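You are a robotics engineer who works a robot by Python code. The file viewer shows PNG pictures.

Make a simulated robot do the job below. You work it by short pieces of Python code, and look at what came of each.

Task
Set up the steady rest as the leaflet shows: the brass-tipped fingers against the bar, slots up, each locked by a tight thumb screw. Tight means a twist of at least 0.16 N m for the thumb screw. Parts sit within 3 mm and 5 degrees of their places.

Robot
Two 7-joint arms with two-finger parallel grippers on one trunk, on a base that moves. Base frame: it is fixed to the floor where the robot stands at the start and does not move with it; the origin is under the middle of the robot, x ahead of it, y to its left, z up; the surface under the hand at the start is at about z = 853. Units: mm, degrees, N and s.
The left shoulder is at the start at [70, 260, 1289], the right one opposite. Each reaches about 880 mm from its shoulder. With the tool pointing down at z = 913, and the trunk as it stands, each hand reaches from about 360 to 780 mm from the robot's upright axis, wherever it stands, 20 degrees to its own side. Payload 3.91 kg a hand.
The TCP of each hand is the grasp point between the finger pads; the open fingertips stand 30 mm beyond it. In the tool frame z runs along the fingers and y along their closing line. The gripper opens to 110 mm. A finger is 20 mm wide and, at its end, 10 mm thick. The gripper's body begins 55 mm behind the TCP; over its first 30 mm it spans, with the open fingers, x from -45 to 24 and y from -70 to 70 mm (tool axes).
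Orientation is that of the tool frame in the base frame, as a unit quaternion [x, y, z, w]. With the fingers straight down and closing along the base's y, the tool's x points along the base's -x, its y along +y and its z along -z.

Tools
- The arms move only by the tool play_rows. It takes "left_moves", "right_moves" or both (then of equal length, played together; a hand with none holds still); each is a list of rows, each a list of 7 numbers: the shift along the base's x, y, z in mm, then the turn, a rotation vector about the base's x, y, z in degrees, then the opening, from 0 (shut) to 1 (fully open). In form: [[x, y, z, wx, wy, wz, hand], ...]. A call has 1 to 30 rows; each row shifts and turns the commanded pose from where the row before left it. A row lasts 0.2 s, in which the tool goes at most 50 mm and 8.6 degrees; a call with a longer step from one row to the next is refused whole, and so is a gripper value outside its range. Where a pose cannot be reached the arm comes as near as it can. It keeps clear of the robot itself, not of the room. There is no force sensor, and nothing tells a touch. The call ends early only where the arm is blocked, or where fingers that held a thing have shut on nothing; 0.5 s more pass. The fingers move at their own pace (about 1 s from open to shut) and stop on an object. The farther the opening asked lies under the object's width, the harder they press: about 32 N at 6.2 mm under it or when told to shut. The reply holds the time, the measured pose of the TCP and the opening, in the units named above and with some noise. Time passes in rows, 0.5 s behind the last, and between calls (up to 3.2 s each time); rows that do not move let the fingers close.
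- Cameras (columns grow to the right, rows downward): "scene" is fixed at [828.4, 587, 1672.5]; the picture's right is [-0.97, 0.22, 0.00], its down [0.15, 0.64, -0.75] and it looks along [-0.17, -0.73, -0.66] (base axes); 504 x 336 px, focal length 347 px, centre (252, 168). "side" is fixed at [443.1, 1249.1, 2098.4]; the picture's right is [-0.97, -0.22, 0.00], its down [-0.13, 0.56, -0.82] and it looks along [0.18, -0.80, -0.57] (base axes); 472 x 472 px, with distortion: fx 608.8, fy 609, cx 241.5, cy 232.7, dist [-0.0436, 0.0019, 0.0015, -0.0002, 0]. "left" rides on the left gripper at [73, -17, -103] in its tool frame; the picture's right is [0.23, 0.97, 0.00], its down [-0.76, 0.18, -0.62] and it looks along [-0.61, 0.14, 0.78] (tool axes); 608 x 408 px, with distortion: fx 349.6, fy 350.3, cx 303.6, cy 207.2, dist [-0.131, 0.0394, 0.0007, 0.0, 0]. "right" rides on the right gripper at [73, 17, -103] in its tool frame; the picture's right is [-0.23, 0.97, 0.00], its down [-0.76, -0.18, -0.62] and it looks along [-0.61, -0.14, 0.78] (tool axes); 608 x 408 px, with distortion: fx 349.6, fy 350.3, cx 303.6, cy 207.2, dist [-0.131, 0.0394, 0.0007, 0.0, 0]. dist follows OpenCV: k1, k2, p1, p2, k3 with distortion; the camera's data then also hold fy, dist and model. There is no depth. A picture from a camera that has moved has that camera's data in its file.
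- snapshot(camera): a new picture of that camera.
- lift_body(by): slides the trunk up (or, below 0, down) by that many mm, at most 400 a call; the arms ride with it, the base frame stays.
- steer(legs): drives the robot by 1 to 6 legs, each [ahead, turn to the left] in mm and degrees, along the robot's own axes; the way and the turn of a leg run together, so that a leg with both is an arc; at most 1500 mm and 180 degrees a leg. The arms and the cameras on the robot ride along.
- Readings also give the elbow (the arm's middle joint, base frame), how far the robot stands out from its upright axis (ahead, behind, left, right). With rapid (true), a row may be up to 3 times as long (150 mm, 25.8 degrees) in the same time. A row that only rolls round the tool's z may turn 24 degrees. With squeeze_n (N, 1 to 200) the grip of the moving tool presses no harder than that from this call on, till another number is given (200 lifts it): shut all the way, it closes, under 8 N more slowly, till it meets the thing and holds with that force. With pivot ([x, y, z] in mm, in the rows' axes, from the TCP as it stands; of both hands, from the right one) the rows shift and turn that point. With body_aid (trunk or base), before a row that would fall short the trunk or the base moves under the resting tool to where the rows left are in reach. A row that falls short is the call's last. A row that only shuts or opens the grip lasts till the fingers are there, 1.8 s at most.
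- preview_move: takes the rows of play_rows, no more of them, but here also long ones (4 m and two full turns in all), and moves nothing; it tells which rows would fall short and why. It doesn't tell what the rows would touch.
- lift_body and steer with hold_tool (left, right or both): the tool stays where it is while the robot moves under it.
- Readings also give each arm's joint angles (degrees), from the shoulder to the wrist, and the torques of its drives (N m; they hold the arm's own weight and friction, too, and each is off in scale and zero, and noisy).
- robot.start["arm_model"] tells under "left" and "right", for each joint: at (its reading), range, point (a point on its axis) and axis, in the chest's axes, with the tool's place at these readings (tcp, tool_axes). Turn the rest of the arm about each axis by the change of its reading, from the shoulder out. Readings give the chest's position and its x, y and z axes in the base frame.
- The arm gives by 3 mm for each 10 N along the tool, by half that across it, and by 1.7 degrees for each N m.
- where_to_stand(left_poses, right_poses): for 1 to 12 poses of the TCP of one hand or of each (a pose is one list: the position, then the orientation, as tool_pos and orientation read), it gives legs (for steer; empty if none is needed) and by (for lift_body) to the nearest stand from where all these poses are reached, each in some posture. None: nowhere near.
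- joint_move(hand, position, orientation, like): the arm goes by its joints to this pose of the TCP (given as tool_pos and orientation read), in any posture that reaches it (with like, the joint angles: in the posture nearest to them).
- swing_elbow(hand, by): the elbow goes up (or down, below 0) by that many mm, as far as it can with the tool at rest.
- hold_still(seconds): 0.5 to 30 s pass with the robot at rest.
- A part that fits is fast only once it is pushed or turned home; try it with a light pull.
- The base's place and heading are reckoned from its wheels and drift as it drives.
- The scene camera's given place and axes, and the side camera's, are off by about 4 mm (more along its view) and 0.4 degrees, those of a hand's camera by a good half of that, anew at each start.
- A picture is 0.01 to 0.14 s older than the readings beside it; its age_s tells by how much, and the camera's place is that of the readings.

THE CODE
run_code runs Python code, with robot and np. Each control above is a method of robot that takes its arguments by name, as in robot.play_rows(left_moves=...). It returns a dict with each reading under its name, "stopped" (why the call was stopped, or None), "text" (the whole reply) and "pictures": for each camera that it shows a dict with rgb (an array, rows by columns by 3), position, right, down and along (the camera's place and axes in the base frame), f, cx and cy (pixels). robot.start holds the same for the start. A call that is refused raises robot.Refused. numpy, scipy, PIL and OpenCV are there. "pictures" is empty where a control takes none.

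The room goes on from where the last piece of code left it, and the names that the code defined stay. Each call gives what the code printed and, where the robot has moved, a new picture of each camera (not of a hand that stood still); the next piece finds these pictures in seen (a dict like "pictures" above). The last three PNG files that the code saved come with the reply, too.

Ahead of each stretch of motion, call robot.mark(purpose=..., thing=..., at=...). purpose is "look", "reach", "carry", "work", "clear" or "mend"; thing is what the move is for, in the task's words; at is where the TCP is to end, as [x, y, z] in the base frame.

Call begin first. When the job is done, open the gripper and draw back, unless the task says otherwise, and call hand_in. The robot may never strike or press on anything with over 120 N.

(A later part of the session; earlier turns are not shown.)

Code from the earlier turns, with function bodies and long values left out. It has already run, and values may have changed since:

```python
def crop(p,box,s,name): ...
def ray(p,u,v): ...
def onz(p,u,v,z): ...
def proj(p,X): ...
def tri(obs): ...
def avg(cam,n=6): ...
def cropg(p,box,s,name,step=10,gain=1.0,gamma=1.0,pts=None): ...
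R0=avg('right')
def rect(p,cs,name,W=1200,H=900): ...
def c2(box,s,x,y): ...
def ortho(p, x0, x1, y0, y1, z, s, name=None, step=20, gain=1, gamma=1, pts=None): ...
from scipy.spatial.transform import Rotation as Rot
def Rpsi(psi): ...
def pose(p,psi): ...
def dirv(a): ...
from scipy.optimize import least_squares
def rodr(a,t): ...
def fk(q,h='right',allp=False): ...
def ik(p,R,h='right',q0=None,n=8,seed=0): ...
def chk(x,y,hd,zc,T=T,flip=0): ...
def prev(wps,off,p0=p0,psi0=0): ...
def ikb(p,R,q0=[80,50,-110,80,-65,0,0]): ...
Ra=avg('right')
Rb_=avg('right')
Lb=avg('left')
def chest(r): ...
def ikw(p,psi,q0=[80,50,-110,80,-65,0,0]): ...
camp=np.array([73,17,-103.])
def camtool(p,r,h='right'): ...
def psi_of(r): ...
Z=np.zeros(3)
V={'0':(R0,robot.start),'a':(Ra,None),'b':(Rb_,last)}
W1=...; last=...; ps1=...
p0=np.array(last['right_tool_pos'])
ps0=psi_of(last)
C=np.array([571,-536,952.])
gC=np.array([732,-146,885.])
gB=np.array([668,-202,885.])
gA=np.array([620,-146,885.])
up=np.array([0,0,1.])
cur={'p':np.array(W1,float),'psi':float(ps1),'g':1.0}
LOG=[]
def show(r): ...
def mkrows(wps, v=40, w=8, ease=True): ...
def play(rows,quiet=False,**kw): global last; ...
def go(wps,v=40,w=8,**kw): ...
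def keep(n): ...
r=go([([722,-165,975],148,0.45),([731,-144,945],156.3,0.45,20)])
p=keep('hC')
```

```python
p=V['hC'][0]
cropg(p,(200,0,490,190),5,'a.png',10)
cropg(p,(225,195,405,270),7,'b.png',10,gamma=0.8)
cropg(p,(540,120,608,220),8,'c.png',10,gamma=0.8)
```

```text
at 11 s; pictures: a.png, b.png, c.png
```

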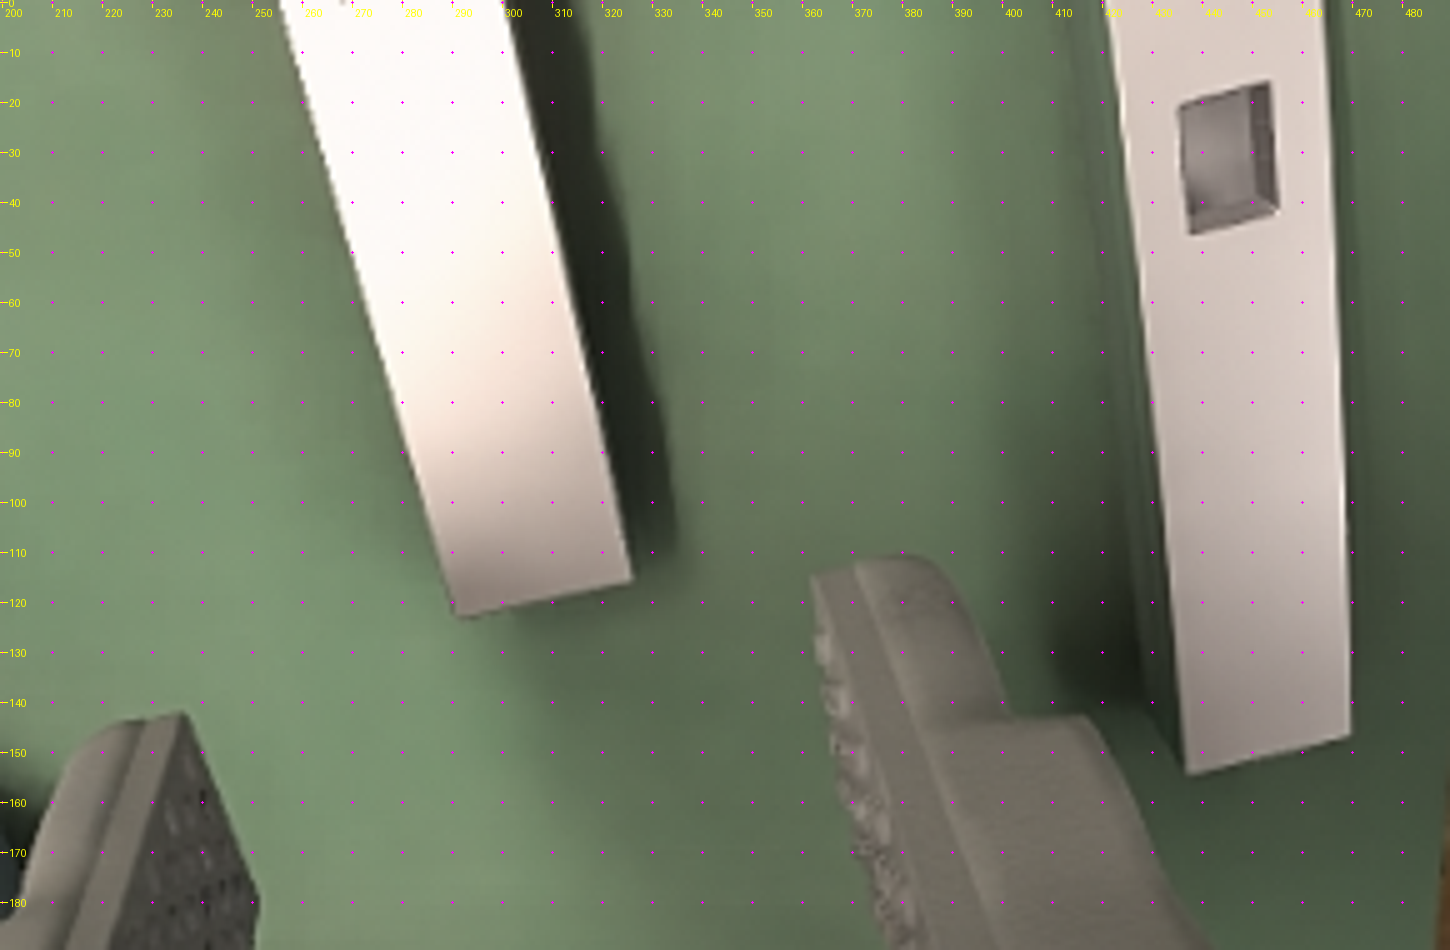

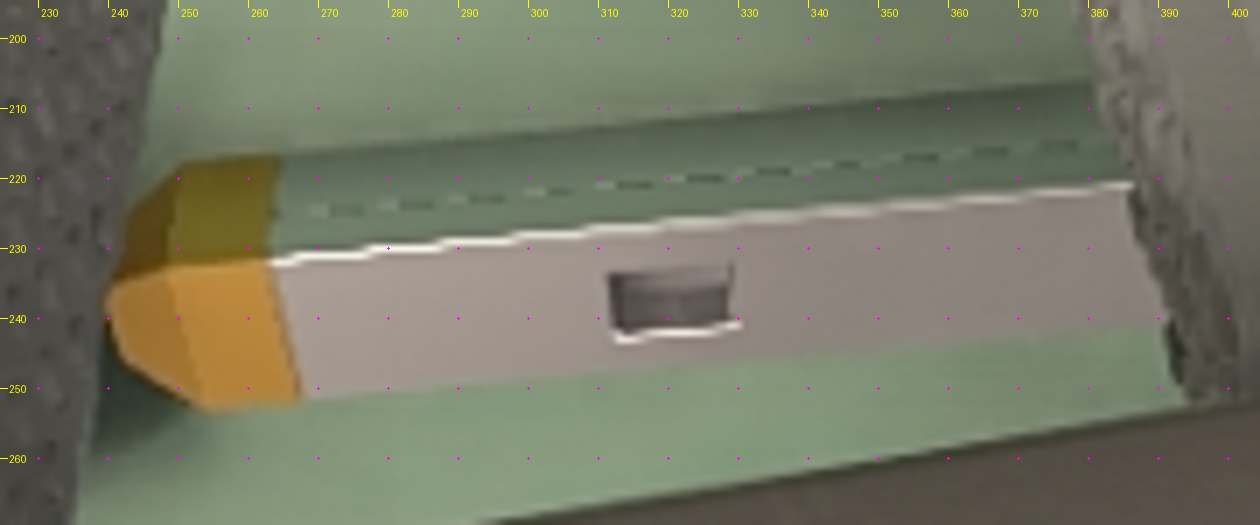

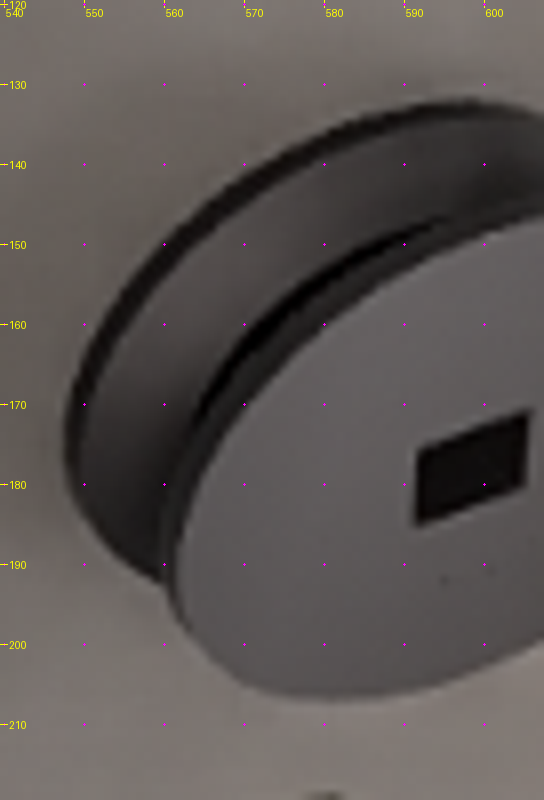

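```python
cropg(Rb_,(470,0,608,150),7,'a.png',10)
cropg(Ra,(470,0,608,200),6,'b.png',10)
cropg(V['w1'][0],(140,80,470,210),4.5,'c.png',10,gamma=0.8)
```

```text
at 11 s; pictures: a.png, b.png, c.png
```

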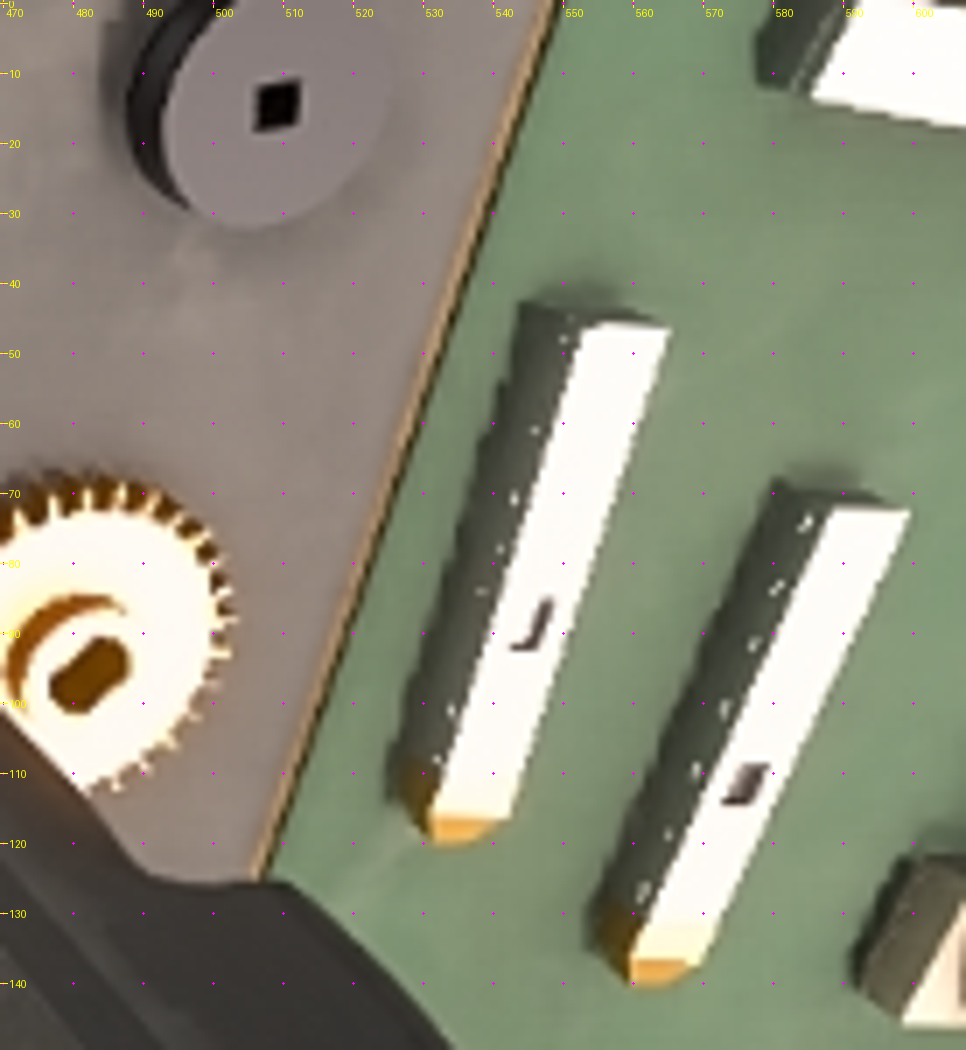

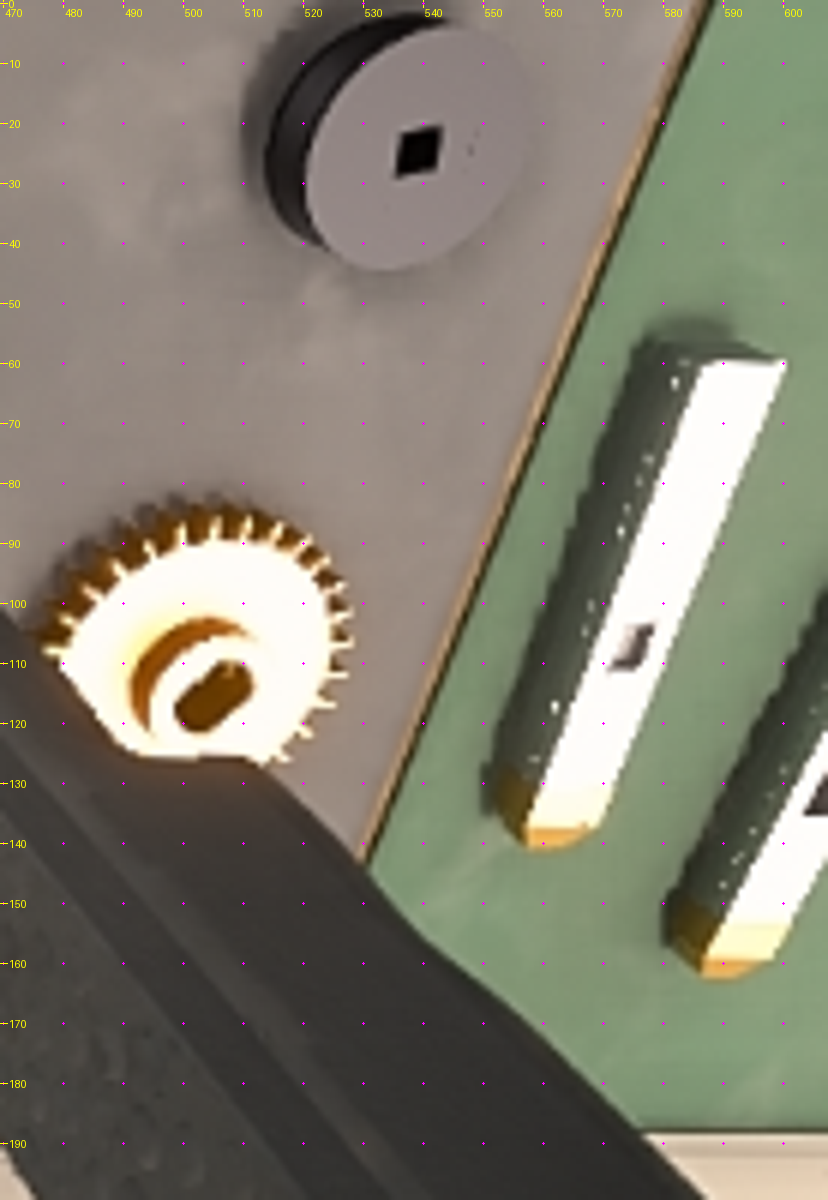

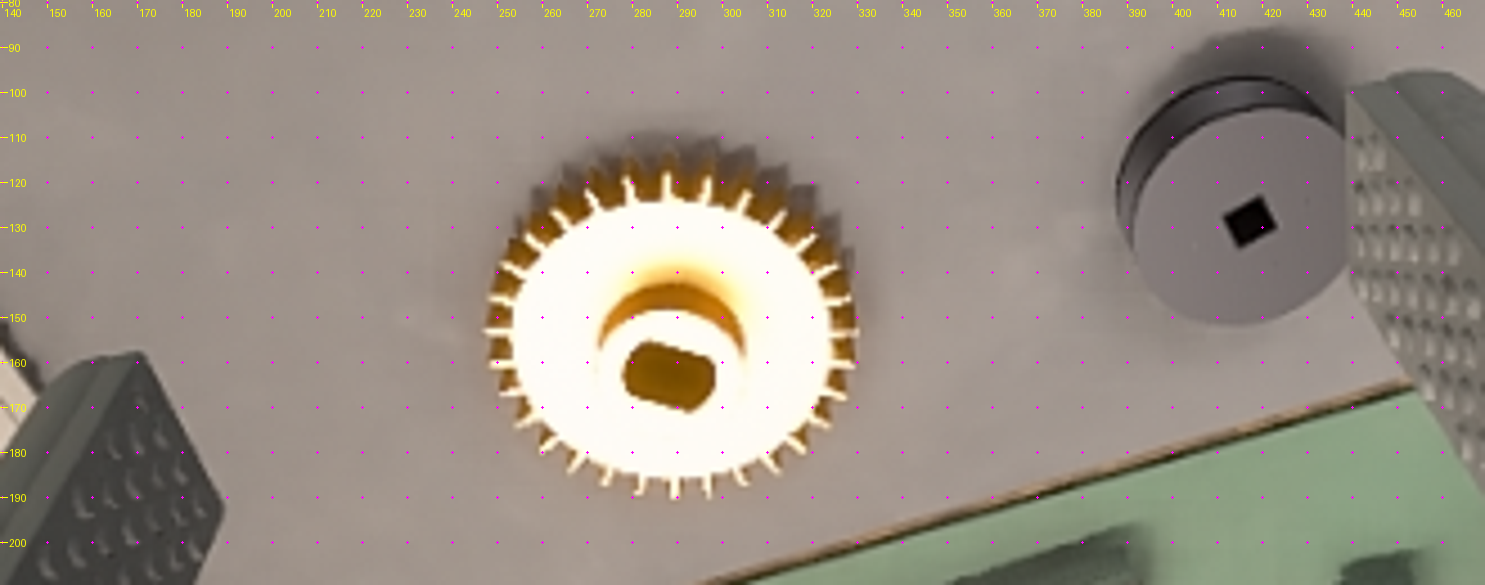

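```python
al=np.array([-0.6074,-0.1415,0.7817]);al/=np.linalg.norm(al); ri=np.array([-17,73,0.]);ri/=np.linalg.norm(ri); dn=np.cross(al,ri); ri=np.cross(dn,al)
camR=np.stack([ri,dn,al],1)
def toolprior(n):
    v=V[n];p=v[0]; Rc=np.stack([p['right'],p['down'],p['along']],1); Rt=Rot.from_matrix(Rc@camR.T)
    Ps=[p['position']-Rt.apply(camp)];Rs=[Rt]
    if v[1] is not None: Ps.append(np.array(v[1]['right_tool_pos']));Rs.append(Rot.from_quat(v[1]['right_orientation']))
    if len(v)>2: Ps.append(v[2]['p']);Rs.append(Rpsi(v[2]['psi']))
    return np.mean(Ps,0),Rot.concatenate(Rs).mean().as_matrix(),Ps
PAR={} # name:(init,prior sd or None)
def par(n,v,sd=None): PAR[n]=[v,v,sd]
for k in 'xyz': par('m'+k,0,2.0);par('mr'+k,0,0.25)
for n,(x,y,t) in dict(A=(615,-155,62),B=(658,-198,-19),C=(724,-141,-24)).items(): par(n+'x',x,20);par(n+'y',y,20);par(n+'t',t,10)
for n,v in dict(fz=867,fw=10,s0=68,s1=80,sw=4,fb=110,ft=118,fh=14,Cx=571,Cy=-536,Ct=157.5,Cz=946,rh=82,ro=103,rin=61,gw=20,gx=8,gx2=-8).items(): par(n,v,15)
par('gz',30,0.5);par('gy',0,0.7)
OBS=[];TP={}
def addview(n,sp=0.6,sr=0.1):
    TP[n]=toolprior(n)
    for k in 'xyz': par(n+'_'+k,0,sp);par(n+'_r'+k,0,sr)
def g_(P,a): 
    if isinstance(a,str): return -P[a[1:]] if a[0]=='-' else P[a]
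    return a
def FP(n,s,l,dz=0): return lambda P: np.array([P[n+'x'],P[n+'y'],P['fz']-g_(P,dz)])+g_(P,s)*dirv(P[n+'t'])+g_(P,l)*dirv(P[n+'t']+90)
GA={'F':0,'L':-120,'R':120}
def GP(n,r,l,dz=0): return lambda P: np.array([P['Cx'],P['Cy'],P['Cz']-g_(P,dz)])+g_(P,r)*dirv(P['Ct']+GA[n])+g_(P,l)*dirv(P['Ct']+GA[n]+90)
def PT(n,init=None):
    if n+'X' not in PAR:
        for k,v in zip('XYZ',init): par(n+k,v,100)
    return lambda P: np.array([P[n+k] for k in 'XYZ'])
def ob(view,box,s,L,sd=0.5):
    for f,x,y in L: OBS.append((view,f,np.array(c2(box,s,x,y)) if s else np.array([x,y]),sd))
def toolof(P,n):
    if n=='T': return np.zeros(3),np.eye(3)
    return TP[n][0]+[P[n+'_'+k] for k in 'xyz'],Rot.from_rotvec(np.radians([P[n+'_r'+k] for k in 'xyz'])).as_matrix()@TP[n][1]
def camat(P,t,R,base=None):
    Rc=R@Rot.from_rotvec(np.radians([P['mr'+k] for k in 'xyz'])).as_matrix()@camR
    d=dict(base if base is not None else R0); d.update(position=t+R@(camp+[P['m'+k] for k in 'xyz']),right=Rc[:,0],down=Rc[:,1],along=Rc[:,2]); return d
def camof(P,n): return camat(P,*toolof(P,n),V[n][0] if n in V else None)
def solve(verbose=True):
    global PP,SD
    names=list(PAR); x0=np.array([PAR[n][0] for n in names],float); mu=np.array([PAR[n][1] for n in names],float); sd=np.array([PAR[n][2] for n in names],float)
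    def f(x):
        P=dict(zip(names,x)); cams={n:camof(P,n) for n in set(o[0] for o in OBS)}; out=[]
        for v,fn,uv,s in OBS:
            if isinstance(fn,tuple):
                a,b=fn[0](P),fn[1](P); o,d=ray(cams[v],*uv); nn=np.cross(a-o,b-o); out.append([350*(nn@d)/np.linalg.norm(nn)/s,0])
            else: out.append((proj(cams[v],fn(P))[0]-uv)/s)
        return np.r_[np.ravel(out),(x-mu)/sd]
    r=least_squares(f,x0,loss='soft_l1',f_scale=2,max_nfev=25)
    PP=dict(zip(names,r.x)); SD=dict(zip(names,np.sqrt(np.diag(np.linalg.inv(r.jac.T@r.jac)))))
    for n in names: PAR[n][0]=PP[n]
    e=r.fun[:2*len(OBS)].reshape(-1,2); print('rms',np.sqrt((e**2).mean()),'bad',[(i,OBS[i][0],np.round(e[i],1)) for i in range(len(e)) if np.abs(e[i]).max()>2.5])
    if verbose: print(', '.join('%s %.2f(%.2f)'%(n,PP[n],SD[n]) for n in names if '_' not in n))
for n in ('a','b','w1','hC'): addview(n); print(n,TP[n][2])
addview('0',2.5,0.2); PAR['0_z'][2]=0.7;PAR['0_rx'][2]=PAR['0_ry'][2]=0.1
def TF(x,y): return lambda P: np.array([P[x],y+np.sign(y)*P['gy'],P['gz']])
ob('T',None,0,[(TF('gx',-54.9),171.5,157.5),(TF('gx',54.9),438.7,99.3),(TF('gx',-24.9),236.5,141.8),(TF('gx',24.9),361.3,114.5),(TF('gx2',-54.9),189.5,193),(TF('gx2',54.9),439,143),(TF('gx2',-24.9),251.5,179)],0.8)
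pul=PT('pul',[582,-270,875]);gear=PT('gear',[690,-320,880])
ob('hC',(200,0),5,[(FP('C',0,'fw'),457,619),(FP('C',0,'-fw'),634,579),(FP('B',0,'fw'),1186,775),(FP('B',0,'-fw'),1351,734),(FP('B','s1','sw'),1178,104),(FP('B','s1','-sw'),1271,80),(FP('B','s0','-sw'),1280,209),(FP('B','s0','sw'),1189,236),
  ((FP('C',0,'fw'),FP('C',80,'fw')),279,2),((FP('C',0,'-fw'),FP('C',80,'-fw')),508,2)])
ob('hC',(225,195),7,[(FP('A','s1','-sw'),607,272),(FP('A','s0','-sw'),735,262),(FP('A','s0','sw'),742,329),(FP('A','s1','sw'),615,343),(FP('A','fb','-fw'),268,259),(FP('A','fb','fw'),303,400),(FP('A','ft','-fw'),167,268),(FP('A','ft','fw'),207,411),(FP('A','fb','-fw','fh'),279,154),(FP('A','ft','-fw','fh'),182,163)])
ob('hC',(540,120),8,[(pul,472,467)])
ob('w1',(280,180),7,[(FP('B',0,'-fw'),790,208),(FP('B',0,'fw'),820,299),(FP('B','s1','-sw'),352,380),(FP('B','s0','-sw'),425,360),(FP('B','s0','sw'),440,395),(FP('B','s1','sw'),368,415),(FP('B','ft','-fw'),98,430),(FP('B','ft','fw'),140,515),(FP('A',0,'-fw'),1116,268),(FP('A',0,'fw'),1243,246)])
ob('w1',(140,80),4.5,[(pul,1250,222),(gear,669,376)])
ob('w1',(0,0),5,[(GP('L','ro','-gw'),527,122),(GP('L','ro','gw'),860,160)],0.8)
ob('b',(470,0),7,[(FP('B',0,'-fw'),585,324),(FP('B',0,'fw'),670,327),(FP('B','ft','-fw'),430,816),(FP('B','ft','fw'),510,818),(FP('C',0,'-fw'),833,507),(FP('C',0,'fw'),910,510),(FP('C','ft','-fw'),630,958),(FP('C','ft','fw'),703,962),(FP('A',0,'-fw'),812,99),(pul,278,104),(gear,89,675)])
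ob('a',(470,0),6,[(FP('B',0,'-fw'),706,360),(FP('B',0,'fw'),787,362),(FP('B','ft','-fw'),525,827),(FP('B','ft','fw'),600,829),(FP('C','ft','-fw'),700,958),(FP('C','ft','fw'),773,960),(pul,419,152),(gear,214,697)])
ob('a',(90,0),4,[(GP('F','rh',0),1011,197),(GP('L','rh',0),1211,595),(GP('R','rh',0),767,597),(GP('F','ro','gw'),937,108),(GP('F','ro','-gw'),1096,108),(GP('F','rin','gw'),935,265),(GP('F','rin','-gw'),1083,265),
  (GP('L','ro','gw'),1303,577),(GP('L','ro','-gw'),1226,671),(GP('L','rin','-gw'),1130,614),(GP('L','rin','gw'),1203,519),(GP('R','ro','-gw'),674,578),(GP('R','ro','gw'),743,674),(GP('R','rin','gw'),851,616),(GP('R','rin','-gw'),785,519)])
ob('0',(80,90),4,[(GP('F','rh',0),865,236),(GP('L','rh',0),1000,548),(GP('R','rh',0),623,499)])
solve()
cropg(R0,(270,110,325,170),16,'a.png',5,gamma=0.6)
cropg(Rb_,(255,0,410,150),7,'b.png',10,gamma=0.8)
```

```text
a [array([ 461.43, -541.2 , 1230.76])]
b [array([ 460.88, -542.98, 1309.91]), array([ 461.7, -542.6, 1309.1])]
w1 [array([ 611.02, -390.55, 1059.97]), array([ 609.4, -390.9, 1061.3]), array([ 610., -390., 1060.])]
hC [array([ 731.77, -142.63,  947.47]), array([ 730.6, -141.9,  946.8]), array([ 731., -144.,  945.])]
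rms 139.71773797480526 bad [(0, 'T', array([-15.6,   4.1])), (1, 'T', array([ 0.4, -3.7])), (2, 'T', array([-16.6,   3.7])), (4, 'T', array([-14.4,   1.9])), (5, 'T', array([ 1.7, -5. ])), (6, 'T', array([-15.7,   2.6])), (7, 'hC', array([650.3, -74.1])), (8, 'hC', array([571.3, -59.7])), (9, 'hC', array([-18.5,  -7.2])), (10, 'hC', array([-57.3,   4.5])), (11, 'hC', array([-0.1, 17.1])), (12, 'hC', array([-11.8,  29.7])), (13, 'hC', array([-18.2,  28.8])), (14, 'hC', array([-6.8, 16.7])), (15, 'hC', array([523.5,   0. ])), (16, 'hC', array([463.8,   0. ])), (17, 'hC', array([  1.6, -14.3])), (18, 'hC', array([  9.3, -14.9])), (19, 'hC', array([1.5, 5.5])), (20, 'hC', array([-6. ,  6.4])), (21, 'hC', array([23.2, -8.1])), (22, 'hC', array([8.3, 1.5])), (23, 'hC', array([25.6, -8.8])), (24, 'hC', array([9.8, 1.2])), (25, 'hC', array([-2.4,  5.5])), (26, 'hC', array([0.1, 4.4])), (27, 'hC', array([-223.9,   15.1])), (28, 'w1', array([4.4, 2.5])), (29, 'w1', array([ 3.2, -3.3])), (30, 'w1', array([-15.1,   1.9])), (31, 'w1', array([-7.6, -1.6])), (32, 'w1', array([-3.3,  4.7])), (33, 'w1', array([-10.6,   7.8])), (34, 'w1', array([1.2, 4.4])), (36, 'w1', array([11.7,  2.3])), (37, 'w1', array([3.5, 3.4])), (39, 'w1', array([-9.9, -7.8])), (40, 'w1', array([-6.7, -0.6])), (41, 'w1', array([-7.5,  0.6])), (42, 'b', array([6.2, 2.9])), (44, 'b', array([3.6, 0.5])), (45, 'b', array([-3. , -0.1])), (46, 'b', array([-492.6,    7.7])), (47, 'b', array([-534.1,    6. ])), (48, 'b', array([-420.4, -283.4])), (49, 'b', array([-463. , -285.6])), (50, 'b', array([7.6, 1.3])), (51, 'b', array([9.6, 1.5])), (53, 'a', array([4.1, 0.8])), (55, 'a', array([6.5, 1. ])), (57, 'a', array([-480.4, -301.3])), (58, 'a', array([-530.4, -302.2])), (60, 'a', array([-6.4,  0.4])), (68, 'a', array([1.2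, 2.7])), (70, 'a', array([-2.3,  2.8])), (76, '0', array([7.3, 2.2])), (77, '0', array([-0.5,  3.4]))]
mx -7.23(3.22), mrx 0.41(0.22), my 4.23(1.30), mry 0.51(0.29), mz 5.17(1.83), mrz 1.12(0.48), Ax 617.85(3.13), Ay -172.38(4.38), At 57.54(2.70), Bx 656.24(3.06), By -216.55(3.98), Bt -22.22(0.77), Cx 567.97(2.77), Cy -540.77(3.10), Ct 153.63(0.63), fz 886.53(5.30), fw 7.28(0.36), s0 62.49(1.24), s1 78.40(1.38), sw 6.36(0.81), fb 102.81(1.46), ft 110.65(1.45), fh 14.58(2.59), Cz 943.27(4.88), rh 79.08(0.94), ro 101.07(1.20), rin 60.83(0.77), gw 19.59(0.32), gx 8.87(2.96), gx2 -9.55(3.11), gz 28.71(1.01), gy 3.40(1.24), pulX 586.11(2.23), pulY -277.14(2.80), pulZ 881.01(4.91), gearX 692.08(11.36), gearY -337.67(6.67), gearZ 874.24(18.72)
at 11 s; pictures: a.png, b.png
```

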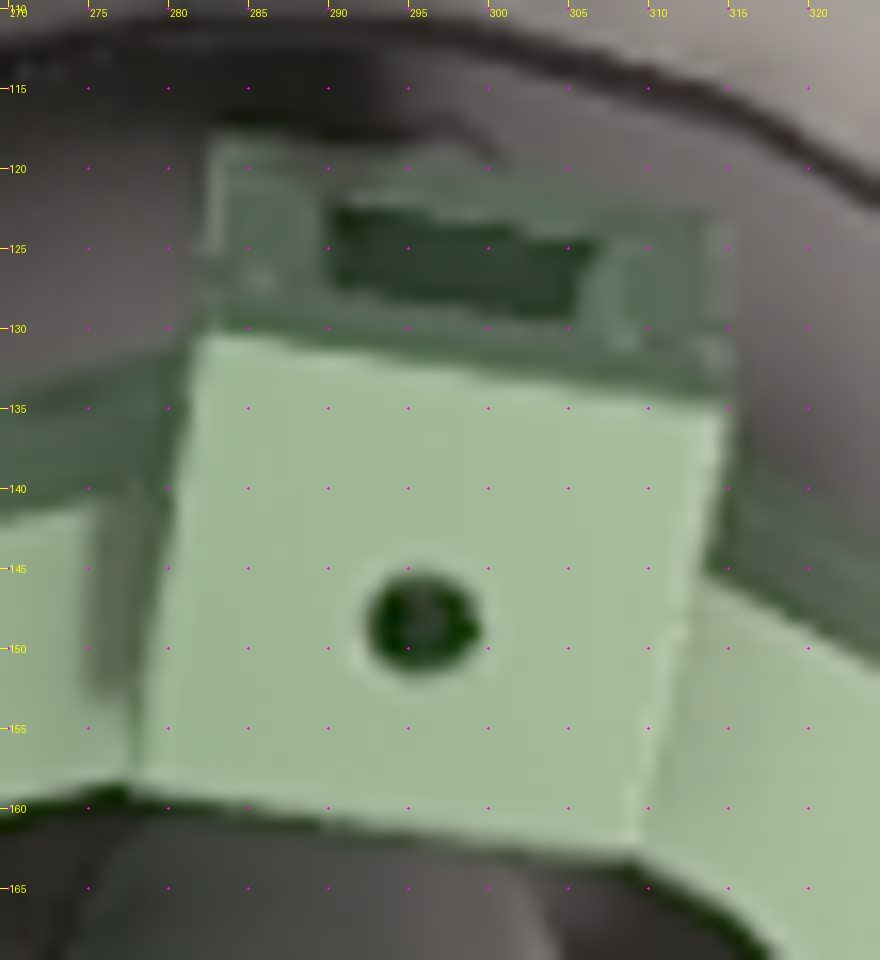

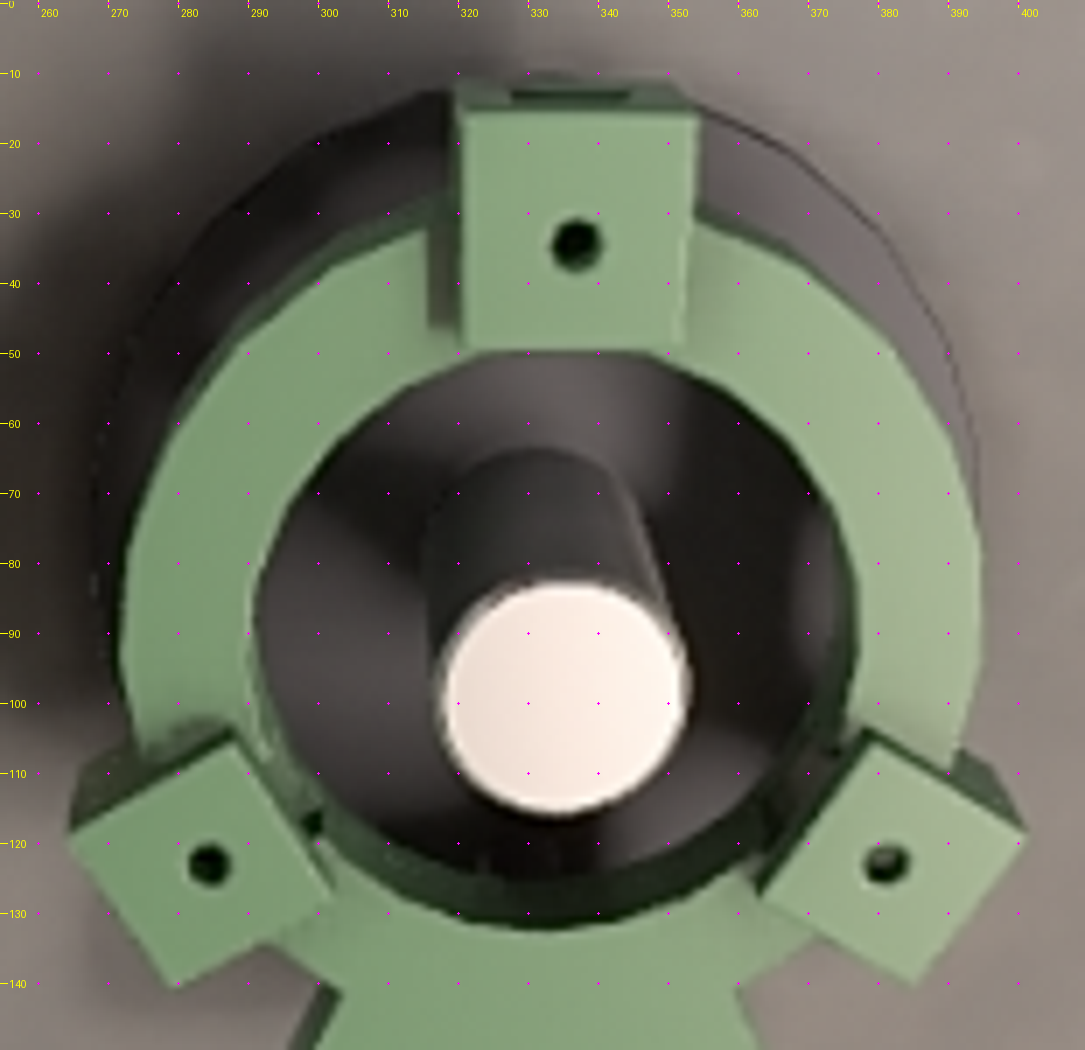

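```python
for n in PAR: PAR[n][0]=PAR[n][1]
par('Cx',724,20);par('Cy',-141,20);par('Ct',-24,10);del PAR['Cz']
for n,v in dict(Qx=571,Qy=-536,Qt=157.5,Qz=946,gh=36).items(): par(n,v,15)
def GP(n,r,l,dz=0): return lambda P: np.array([P['Qx'],P['Qy'],P['Qz']-g_(P,dz)])+g_(P,r)*dirv(P['Qt']+GA[n])+g_(P,l)*dirv(P['Qt']+GA[n]+90)
OBS[:]=OBS[:40]+OBS[42:61]
ob('w1',(0,0),5,[(GP('L','ro','-gw'),527,122),(GP('L','ro','gw'),860,160),(GP('L','ro','gw','gh'),945,100)],0.8)
ob('a',(90,0),4,[(GP('F','rh',0),1011,197),(GP('L','rh',0),1211,595),(GP('R','rh',0),767,597),(GP('F','ro','gw'),937,108),(GP('F','ro','-gw'),1096,108),(GP('F','rin','gw'),935,265),(GP('F','rin','-gw'),1083,265),
  (GP('L','ro','gw'),1303,577),(GP('L','ro','-gw'),1226,671),(GP('L','rin','-gw'),1130,614),(GP('L','rin','gw'),1203,519),(GP('R','ro','-gw'),674,578),(GP('R','ro','gw'),743,674),(GP('R','rin','gw'),851,616),(GP('R','rin','-gw'),785,519)])
ob('b',(255,0),7,[(GP('F','rh',0),576,244),(GP('L','rh',0),886,864),(GP('R','rh',0),209,865),(GP('F','ro','gw'),463,113),(GP('F','ro','-gw'),700,113),(GP('F','rin','gw'),463,349),(GP('F','rin','-gw'),682,349),
  (GP('L','ro','gw'),1030,838),(GP('L','ro','-gw'),914,986),(GP('L','rin','-gw'),760,894),(GP('L','rin','gw'),872,740),(GP('R','ro','-gw'),66,840),(GP('R','ro','gw'),173,991),(GP('R','rin','gw'),338,897),(GP('R','rin','-gw'),235,742)])
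ob('0',(80,90),4,[(GP('F','rh',0),865,236),(GP('L','rh',0),1000,548),(GP('R','rh',0),623,499)])
ob('0',(270,110),16,[(GP('F','ro','gw'),195,332),(GP('F','ro','-gw'),730,406),(GP('F','ro','gw','gh'),210,130),(GP('F','ro','-gw','gh'),725,208)])
solve()
print({n:round(PP[n],2) for n in PP if '_' in n})
```

```text
rms 0.5817851521507255 bad []
mx -4.29(1.07), mrx -0.03(0.10), my -0.49(0.36), mry -0.02(0.13), mz 5.18(1.14), mrz 0.25(0.14), Ax 612.90(0.68), Ay -153.96(0.65), At 59.93(0.33), Bx 656.67(0.64), By -196.58(0.59), Bt -19.84(0.22), Cx 722.06(0.77), Cy -139.86(0.70), Ct -23.20(0.26), fz 869.19(1.48), fw 9.97(0.10), s0 61.73(0.29), s1 74.14(0.31), sw 4.48(0.11), fb 106.88(0.46), ft 116.98(0.43), fh 15.92(0.49), rh 81.97(0.44), ro 104.60(0.45), rin 63.19(0.35), gw 20.51(0.16), gx 9.22(1.05), gx2 -10.02(1.14), gz 29.79(0.51), gy 0.81(0.35), pulX 581.47(0.56), pulY -269.58(0.59), pulZ 870.91(1.50), gearX 689.69(2.62), gearY -326.54(2.09), gearZ 876.78(5.15), Qx 576.88(1.15), Qy -544.80(0.57), Qt 156.91(0.16), Qz 934.42(2.39), gh 37.08(1.21)
{'a_x': np.float64(0.28), 'a_rx': np.float64(-0.08), 'a_y': np.float64(-0.49), 'a_ry': np.float64(0.01), 'a_z': np.float64(-0.12), 'a_rz': np.float64(-0.03), 'b_x': np.float64(-0.15), 'b_rx': np.float64(0.08), 'b_y': np.float64(0.39), 'b_ry': np.float64(0.01), 'b_z': np.float64(0.09), 'b_rz': np.float64(-0.04), 'w1_x': np.float64(-0.07), 'w1_rx': np.float64(0.02), 'w1_y': np.float64(-0.04), 'w1_ry': np.float64(0.02), 'w1_z': np.float64(-0.17), 'w1_rz': np.float64(-0.05), 'hC_x': np.float64(-0.1), 'hC_rx': np.float64(-0.01), 'hC_y': np.float64(0.18), 'hC_ry': np.float64(-0.0), 'hC_z': np.float64(0.15), 'hC_rz': np.float64(0.08), '0_x': np.float64(0.58), '0_rx': np.float64(-0.01), '0_y': np.float64(-0.79), '0_ry': np.float64(-0.02), '0_z':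 np.float64(0.09), '0_rz': np.float64(-0.03)}
at 11 s; pictures: none, as the robot has not moved
```

```python
SG=26
g=FP('C',SG,0)(PP); g[2]=885; print(g)
r=go([(g+[0,-0.7,18],PP['Ct']+180,0.36,22),(g+[0,-0.7,0],PP['Ct']+180,0.36,9)])
p=keep('gC0'); print(toolprior('gC0')[2])
def ftop(n): return np.array([FP(n,s,l)(PP) for s,l in ((0,10),(117,10),(117,-10),(0,-10),(0,10))])
def calib(n): return camat(PP,*toolprior(n)[:2],V[n][0])
cropg(calib('gC0'),(180,0,440,260),4,'a.png',20,pts=[np.array([FP('C',s,l)(PP) for s,l in ((80,10),(40,10),(0,10),(0,-10),(40,-10),(80,-10))])])
```

```text
[ 745.96 -150.1   885.  ]
t 12.5 stop None pos [745.6, -149.7, 884.4] err [-0.36  1.1  -0.6 ] psi 156.57 (156.80) tilt [-0.14 -0.09] open 39.9
   q [77.8, -8.5, -125.6, 50.1, -56.0, 10.9, -11.1] tau [26.51, 0.08, 2.25, -1.91, 0.07, -0.31, -0.03]
[array([ 746.06, -150.48,  885.86]), array([ 745.6, -149.7,  884.4]), array([ 745.96, -150.8 ,  885.  ])]
at 12 s; pictures: scene, right, side, a.png
```

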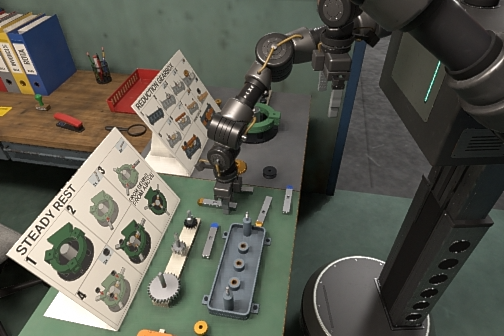

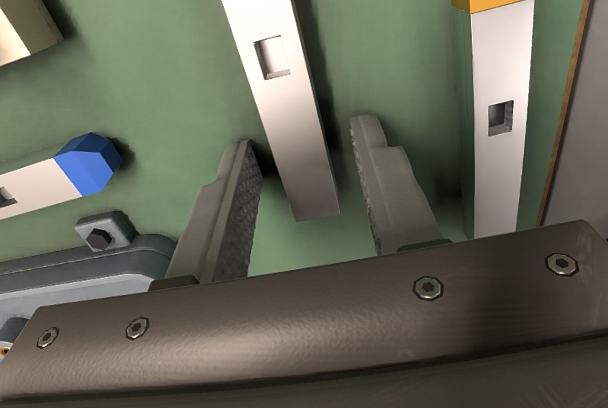

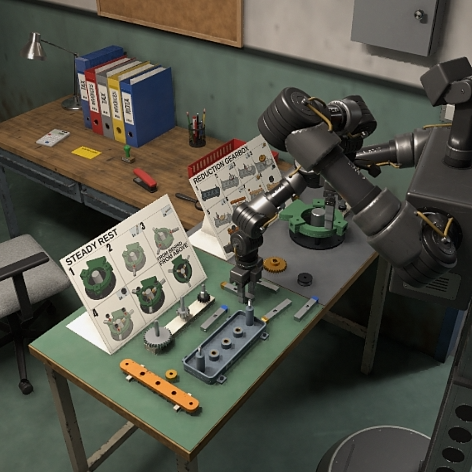

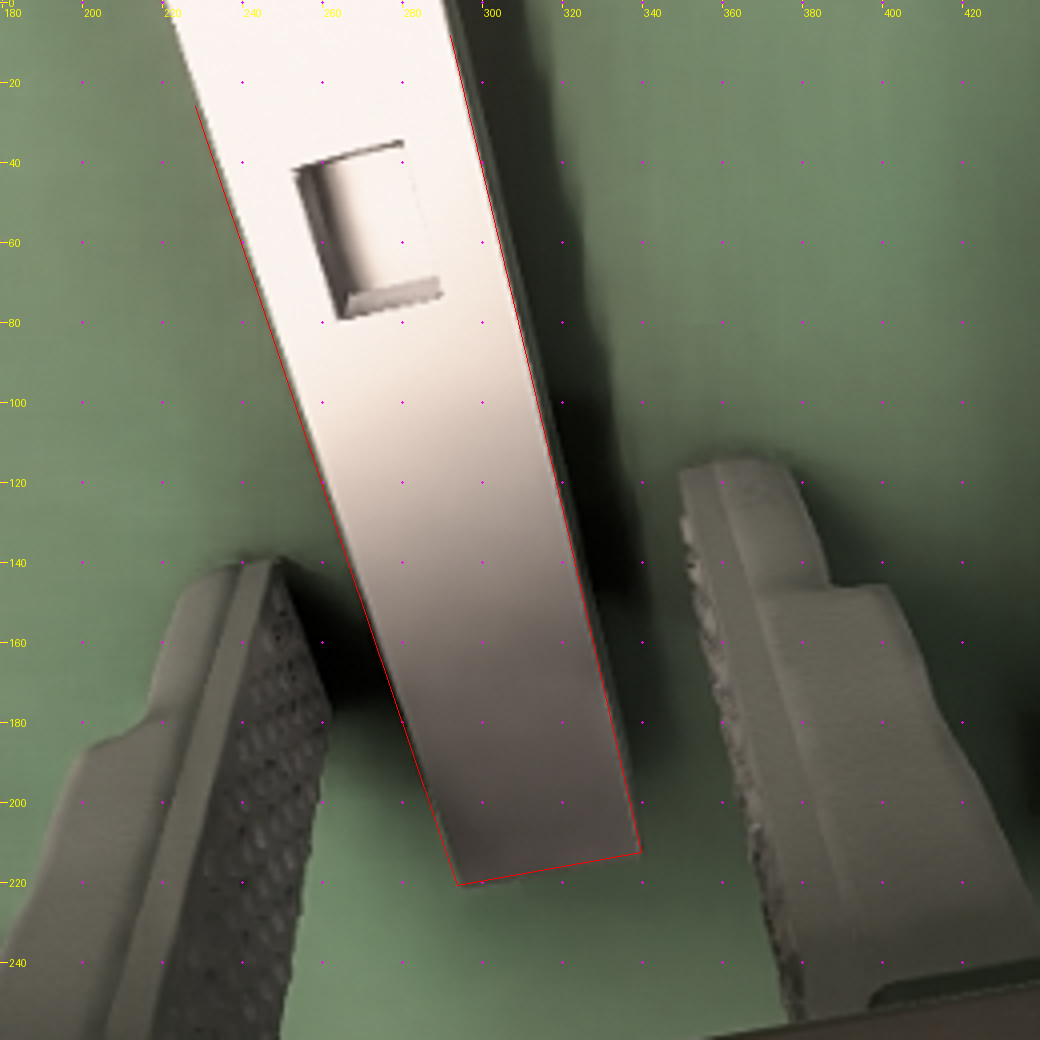

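```python
r=play([[0,0,0,0,0,0,0.0]])
p=keep('gC1')
addview('gC0')
ob('gC0',(180,0),4,[(FP('C',0,'fw'),461,889),(FP('C',0,'-fw'),643,854),(FP('C','s1','sw'),292,170),(FP('C','s1','-sw'),403,139),(FP('C','s0','-sw'),444,295),(FP('C','s0','sw'),338,321)])
cropg(V['gC0'][0],(440,0,560,150),6,'a.png',10)
cropg(Lb,(0,20,340,220),4,'b.png',10)
cropg(Lb,(0,95,60,175),12,'c.png',10,gamma=0.8)
```

```text
t 13.2 stop None pos [745.8, -149.9, 884.4] err [-0.16  0.9  -0.6 ] psi 156.57 (156.80) tilt [-0.14 -0.09] open 19.7
   q [77.8, -8.5, -125.6, 49.9, -56.0, 11.0, -11.1] tau [25.95, -0.99, 2.0, -1.96, 0.11, -0.29, 0.0]
at 13 s; pictures: scene, right, side, a.png, b.png, c.png
```

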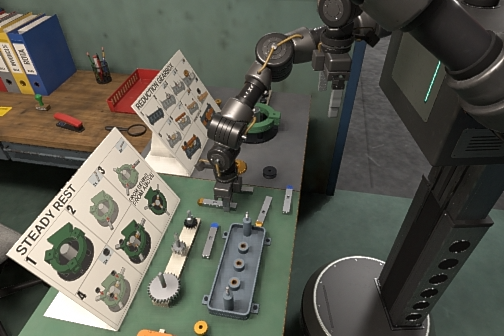

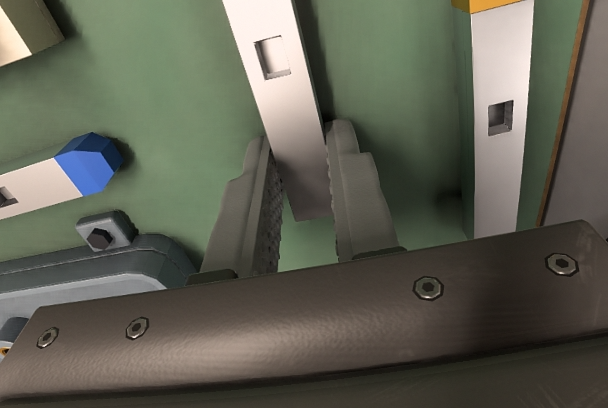

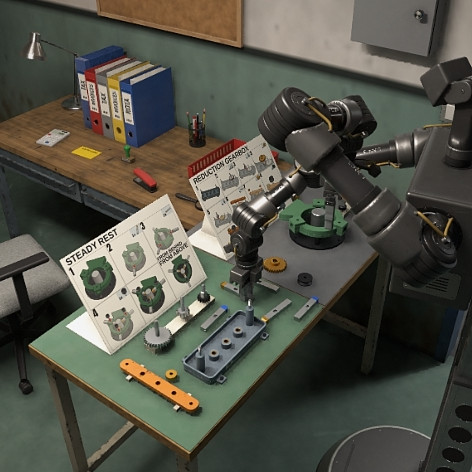

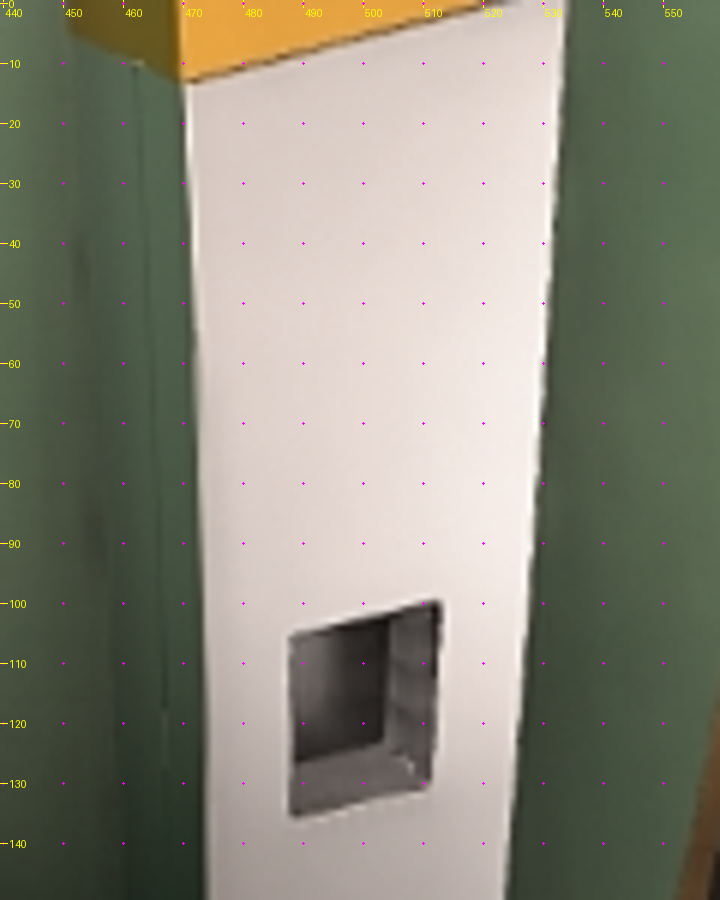

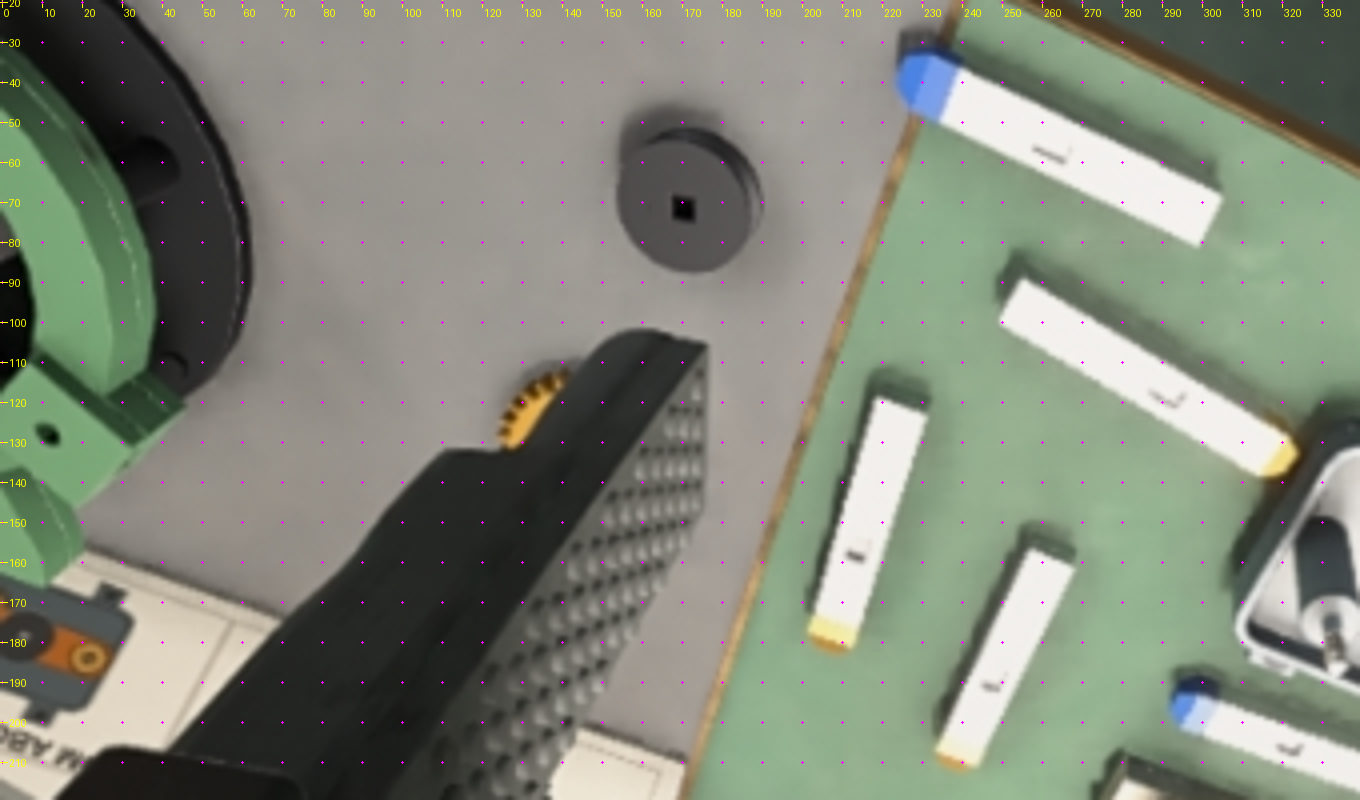

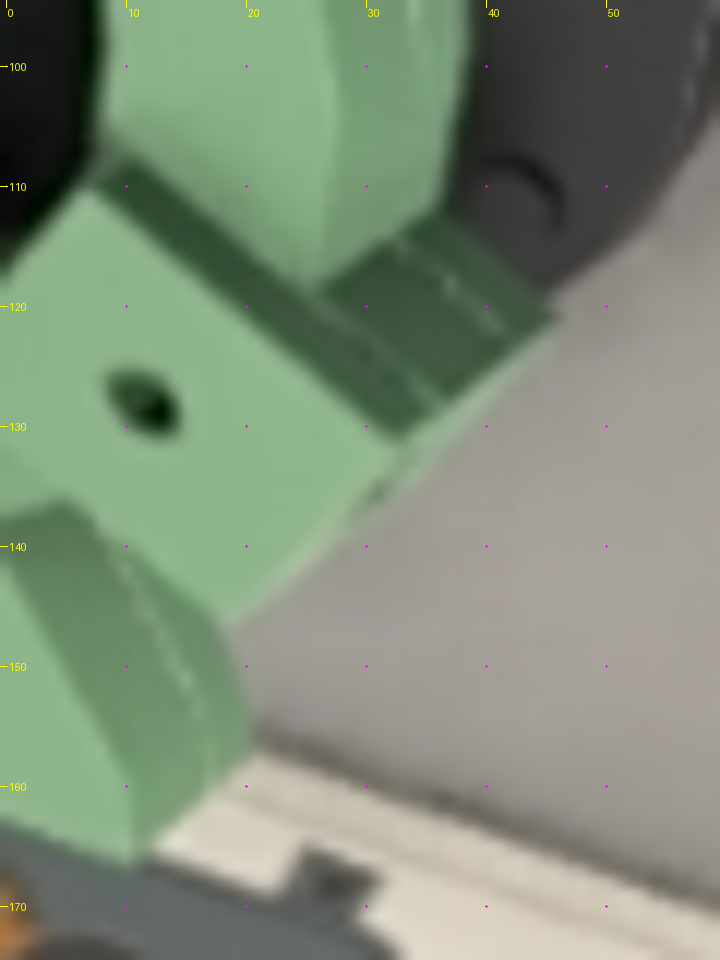

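```python
FREE={}
def addfree(n,p,sp=4,sr=0.3):
    FREE[n]=p
    for k in 'xyz': par(n+'_'+k,0,sp);par(n+'_r'+k,0,sr)
def camof(P,n):
    if n in FREE:
        p=FREE[n];R=Rot.from_rotvec(np.radians([P[n+'_r'+k] for k in 'xyz'])).as_matrix(); d=dict(p)
        d.update(position=p['position']+[P[n+'_'+k] for k in 'xyz'],right=R@p['right'],down=R@p['down'],along=R@p['along']); return d
    return camat(P,*toolof(P,n),V[n][0] if n in V else None)
addfree('Lb',Lb)
par('z1',10,10);par('z2',27,10);par('sd',7,5)
ob('gC0',(440,0),6,[(FP('B','fb','fw'),182,86),(FP('B','s1','sw'),288,635),(FP('B','s1','-sw'),443,599),(FP('B','s0','-sw'),431,789),(FP('B','s0','sw'),288,819),(FP('B','s0','-sw','sd'),383,743),(FP('B','fb','fw','fh'),68,33)])
ob('Lb',(0,20),4,[(pul,684,209),(FP('A',0,'-fw'),1022,278),(FP('A',0,'fw'),1000,319),(FP('B',0,'-fw'),877,396),(FP('B',0,'fw'),926,412),(FP('C',0,'-fw'),1030,546),(FP('C',0,'fw'),1074,567),(FP('C','ft','-fw'),937,752),(FP('C','ft','fw'),976,767),(FP('B','ft','-fw'),809,635),(FP('B','ft','fw'),853,647),(FP('A','ft','fw'),1271,478)],0.6)
ob('Lb',(0,95),12,[(GP('L','rh',0),144,403),(GP('L','ro','gw'),398,446),(GP('L','rin','gw'),86,188),(GP('L','ro','gw','gh'),560,315),(GP('L','ro','gw','z1'),448,406),(GP('L','ro','gw','z2'),515,350)])
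solve()
c=camof(PP,'0')
def mouth(n,r='ro',w=10.5): return np.array([GP(n,r,l,z)(PP) for l,z in ((w,'z1'),(w,'z2'),(-w,'z2'),(-w,'z1'),(w,'z1'))])
cropg(c,(270,110,325,170),16,'a.png',5,gamma=0.6,pts=[mouth('F')])
```

```text
rms 2.168492607008487 bad [(113, 'Lb', array([-11. ,  18.7])), (114, 'Lb', array([  8.8, -16.6])), (123, 'Lb', array([  5.8, -16.6]))]
mx -4.04(0.89), mrx -0.05(0.09), my -0.53(0.33), mry -0.03(0.11), mz 5.31(1.11), mrz 0.27(0.12), Ax 612.93(0.62), Ay -153.99(0.53), At 59.71(0.31), Bx 656.64(0.56), By -196.70(0.47), Bt -19.87(0.18), Cx 722.06(0.64), Cy -139.99(0.52), Ct -23.16(0.17), fz 869.21(1.31), fw 9.88(0.08), s0 61.68(0.23), s1 74.14(0.27), sw 4.50(0.05), fb 106.49(0.37), ft 116.85(0.38), fh 16.03(0.37), rh 81.65(0.33), ro 104.20(0.32), rin 62.97(0.27), gw 20.43(0.14), gx 9.48(0.93), gx2 -9.74(1.03), gz 29.82(0.51), gy 0.78(0.35), pulX 581.34(0.51), pulY -269.64(0.52), pulZ 870.87(1.34), gearX 689.53(2.61), gearY -326.70(2.05), gearZ 876.84(5.09), Qx 576.09(0.82), Qy -544.64(0.52), Qt 156.91(0.15), Qz 936.06(1.67), gh 36.19(0.85), z1 10.99(1.10), z2 25.67(1.17), sd 6.31(0.35)
at 13 s; pictures: a.png
```

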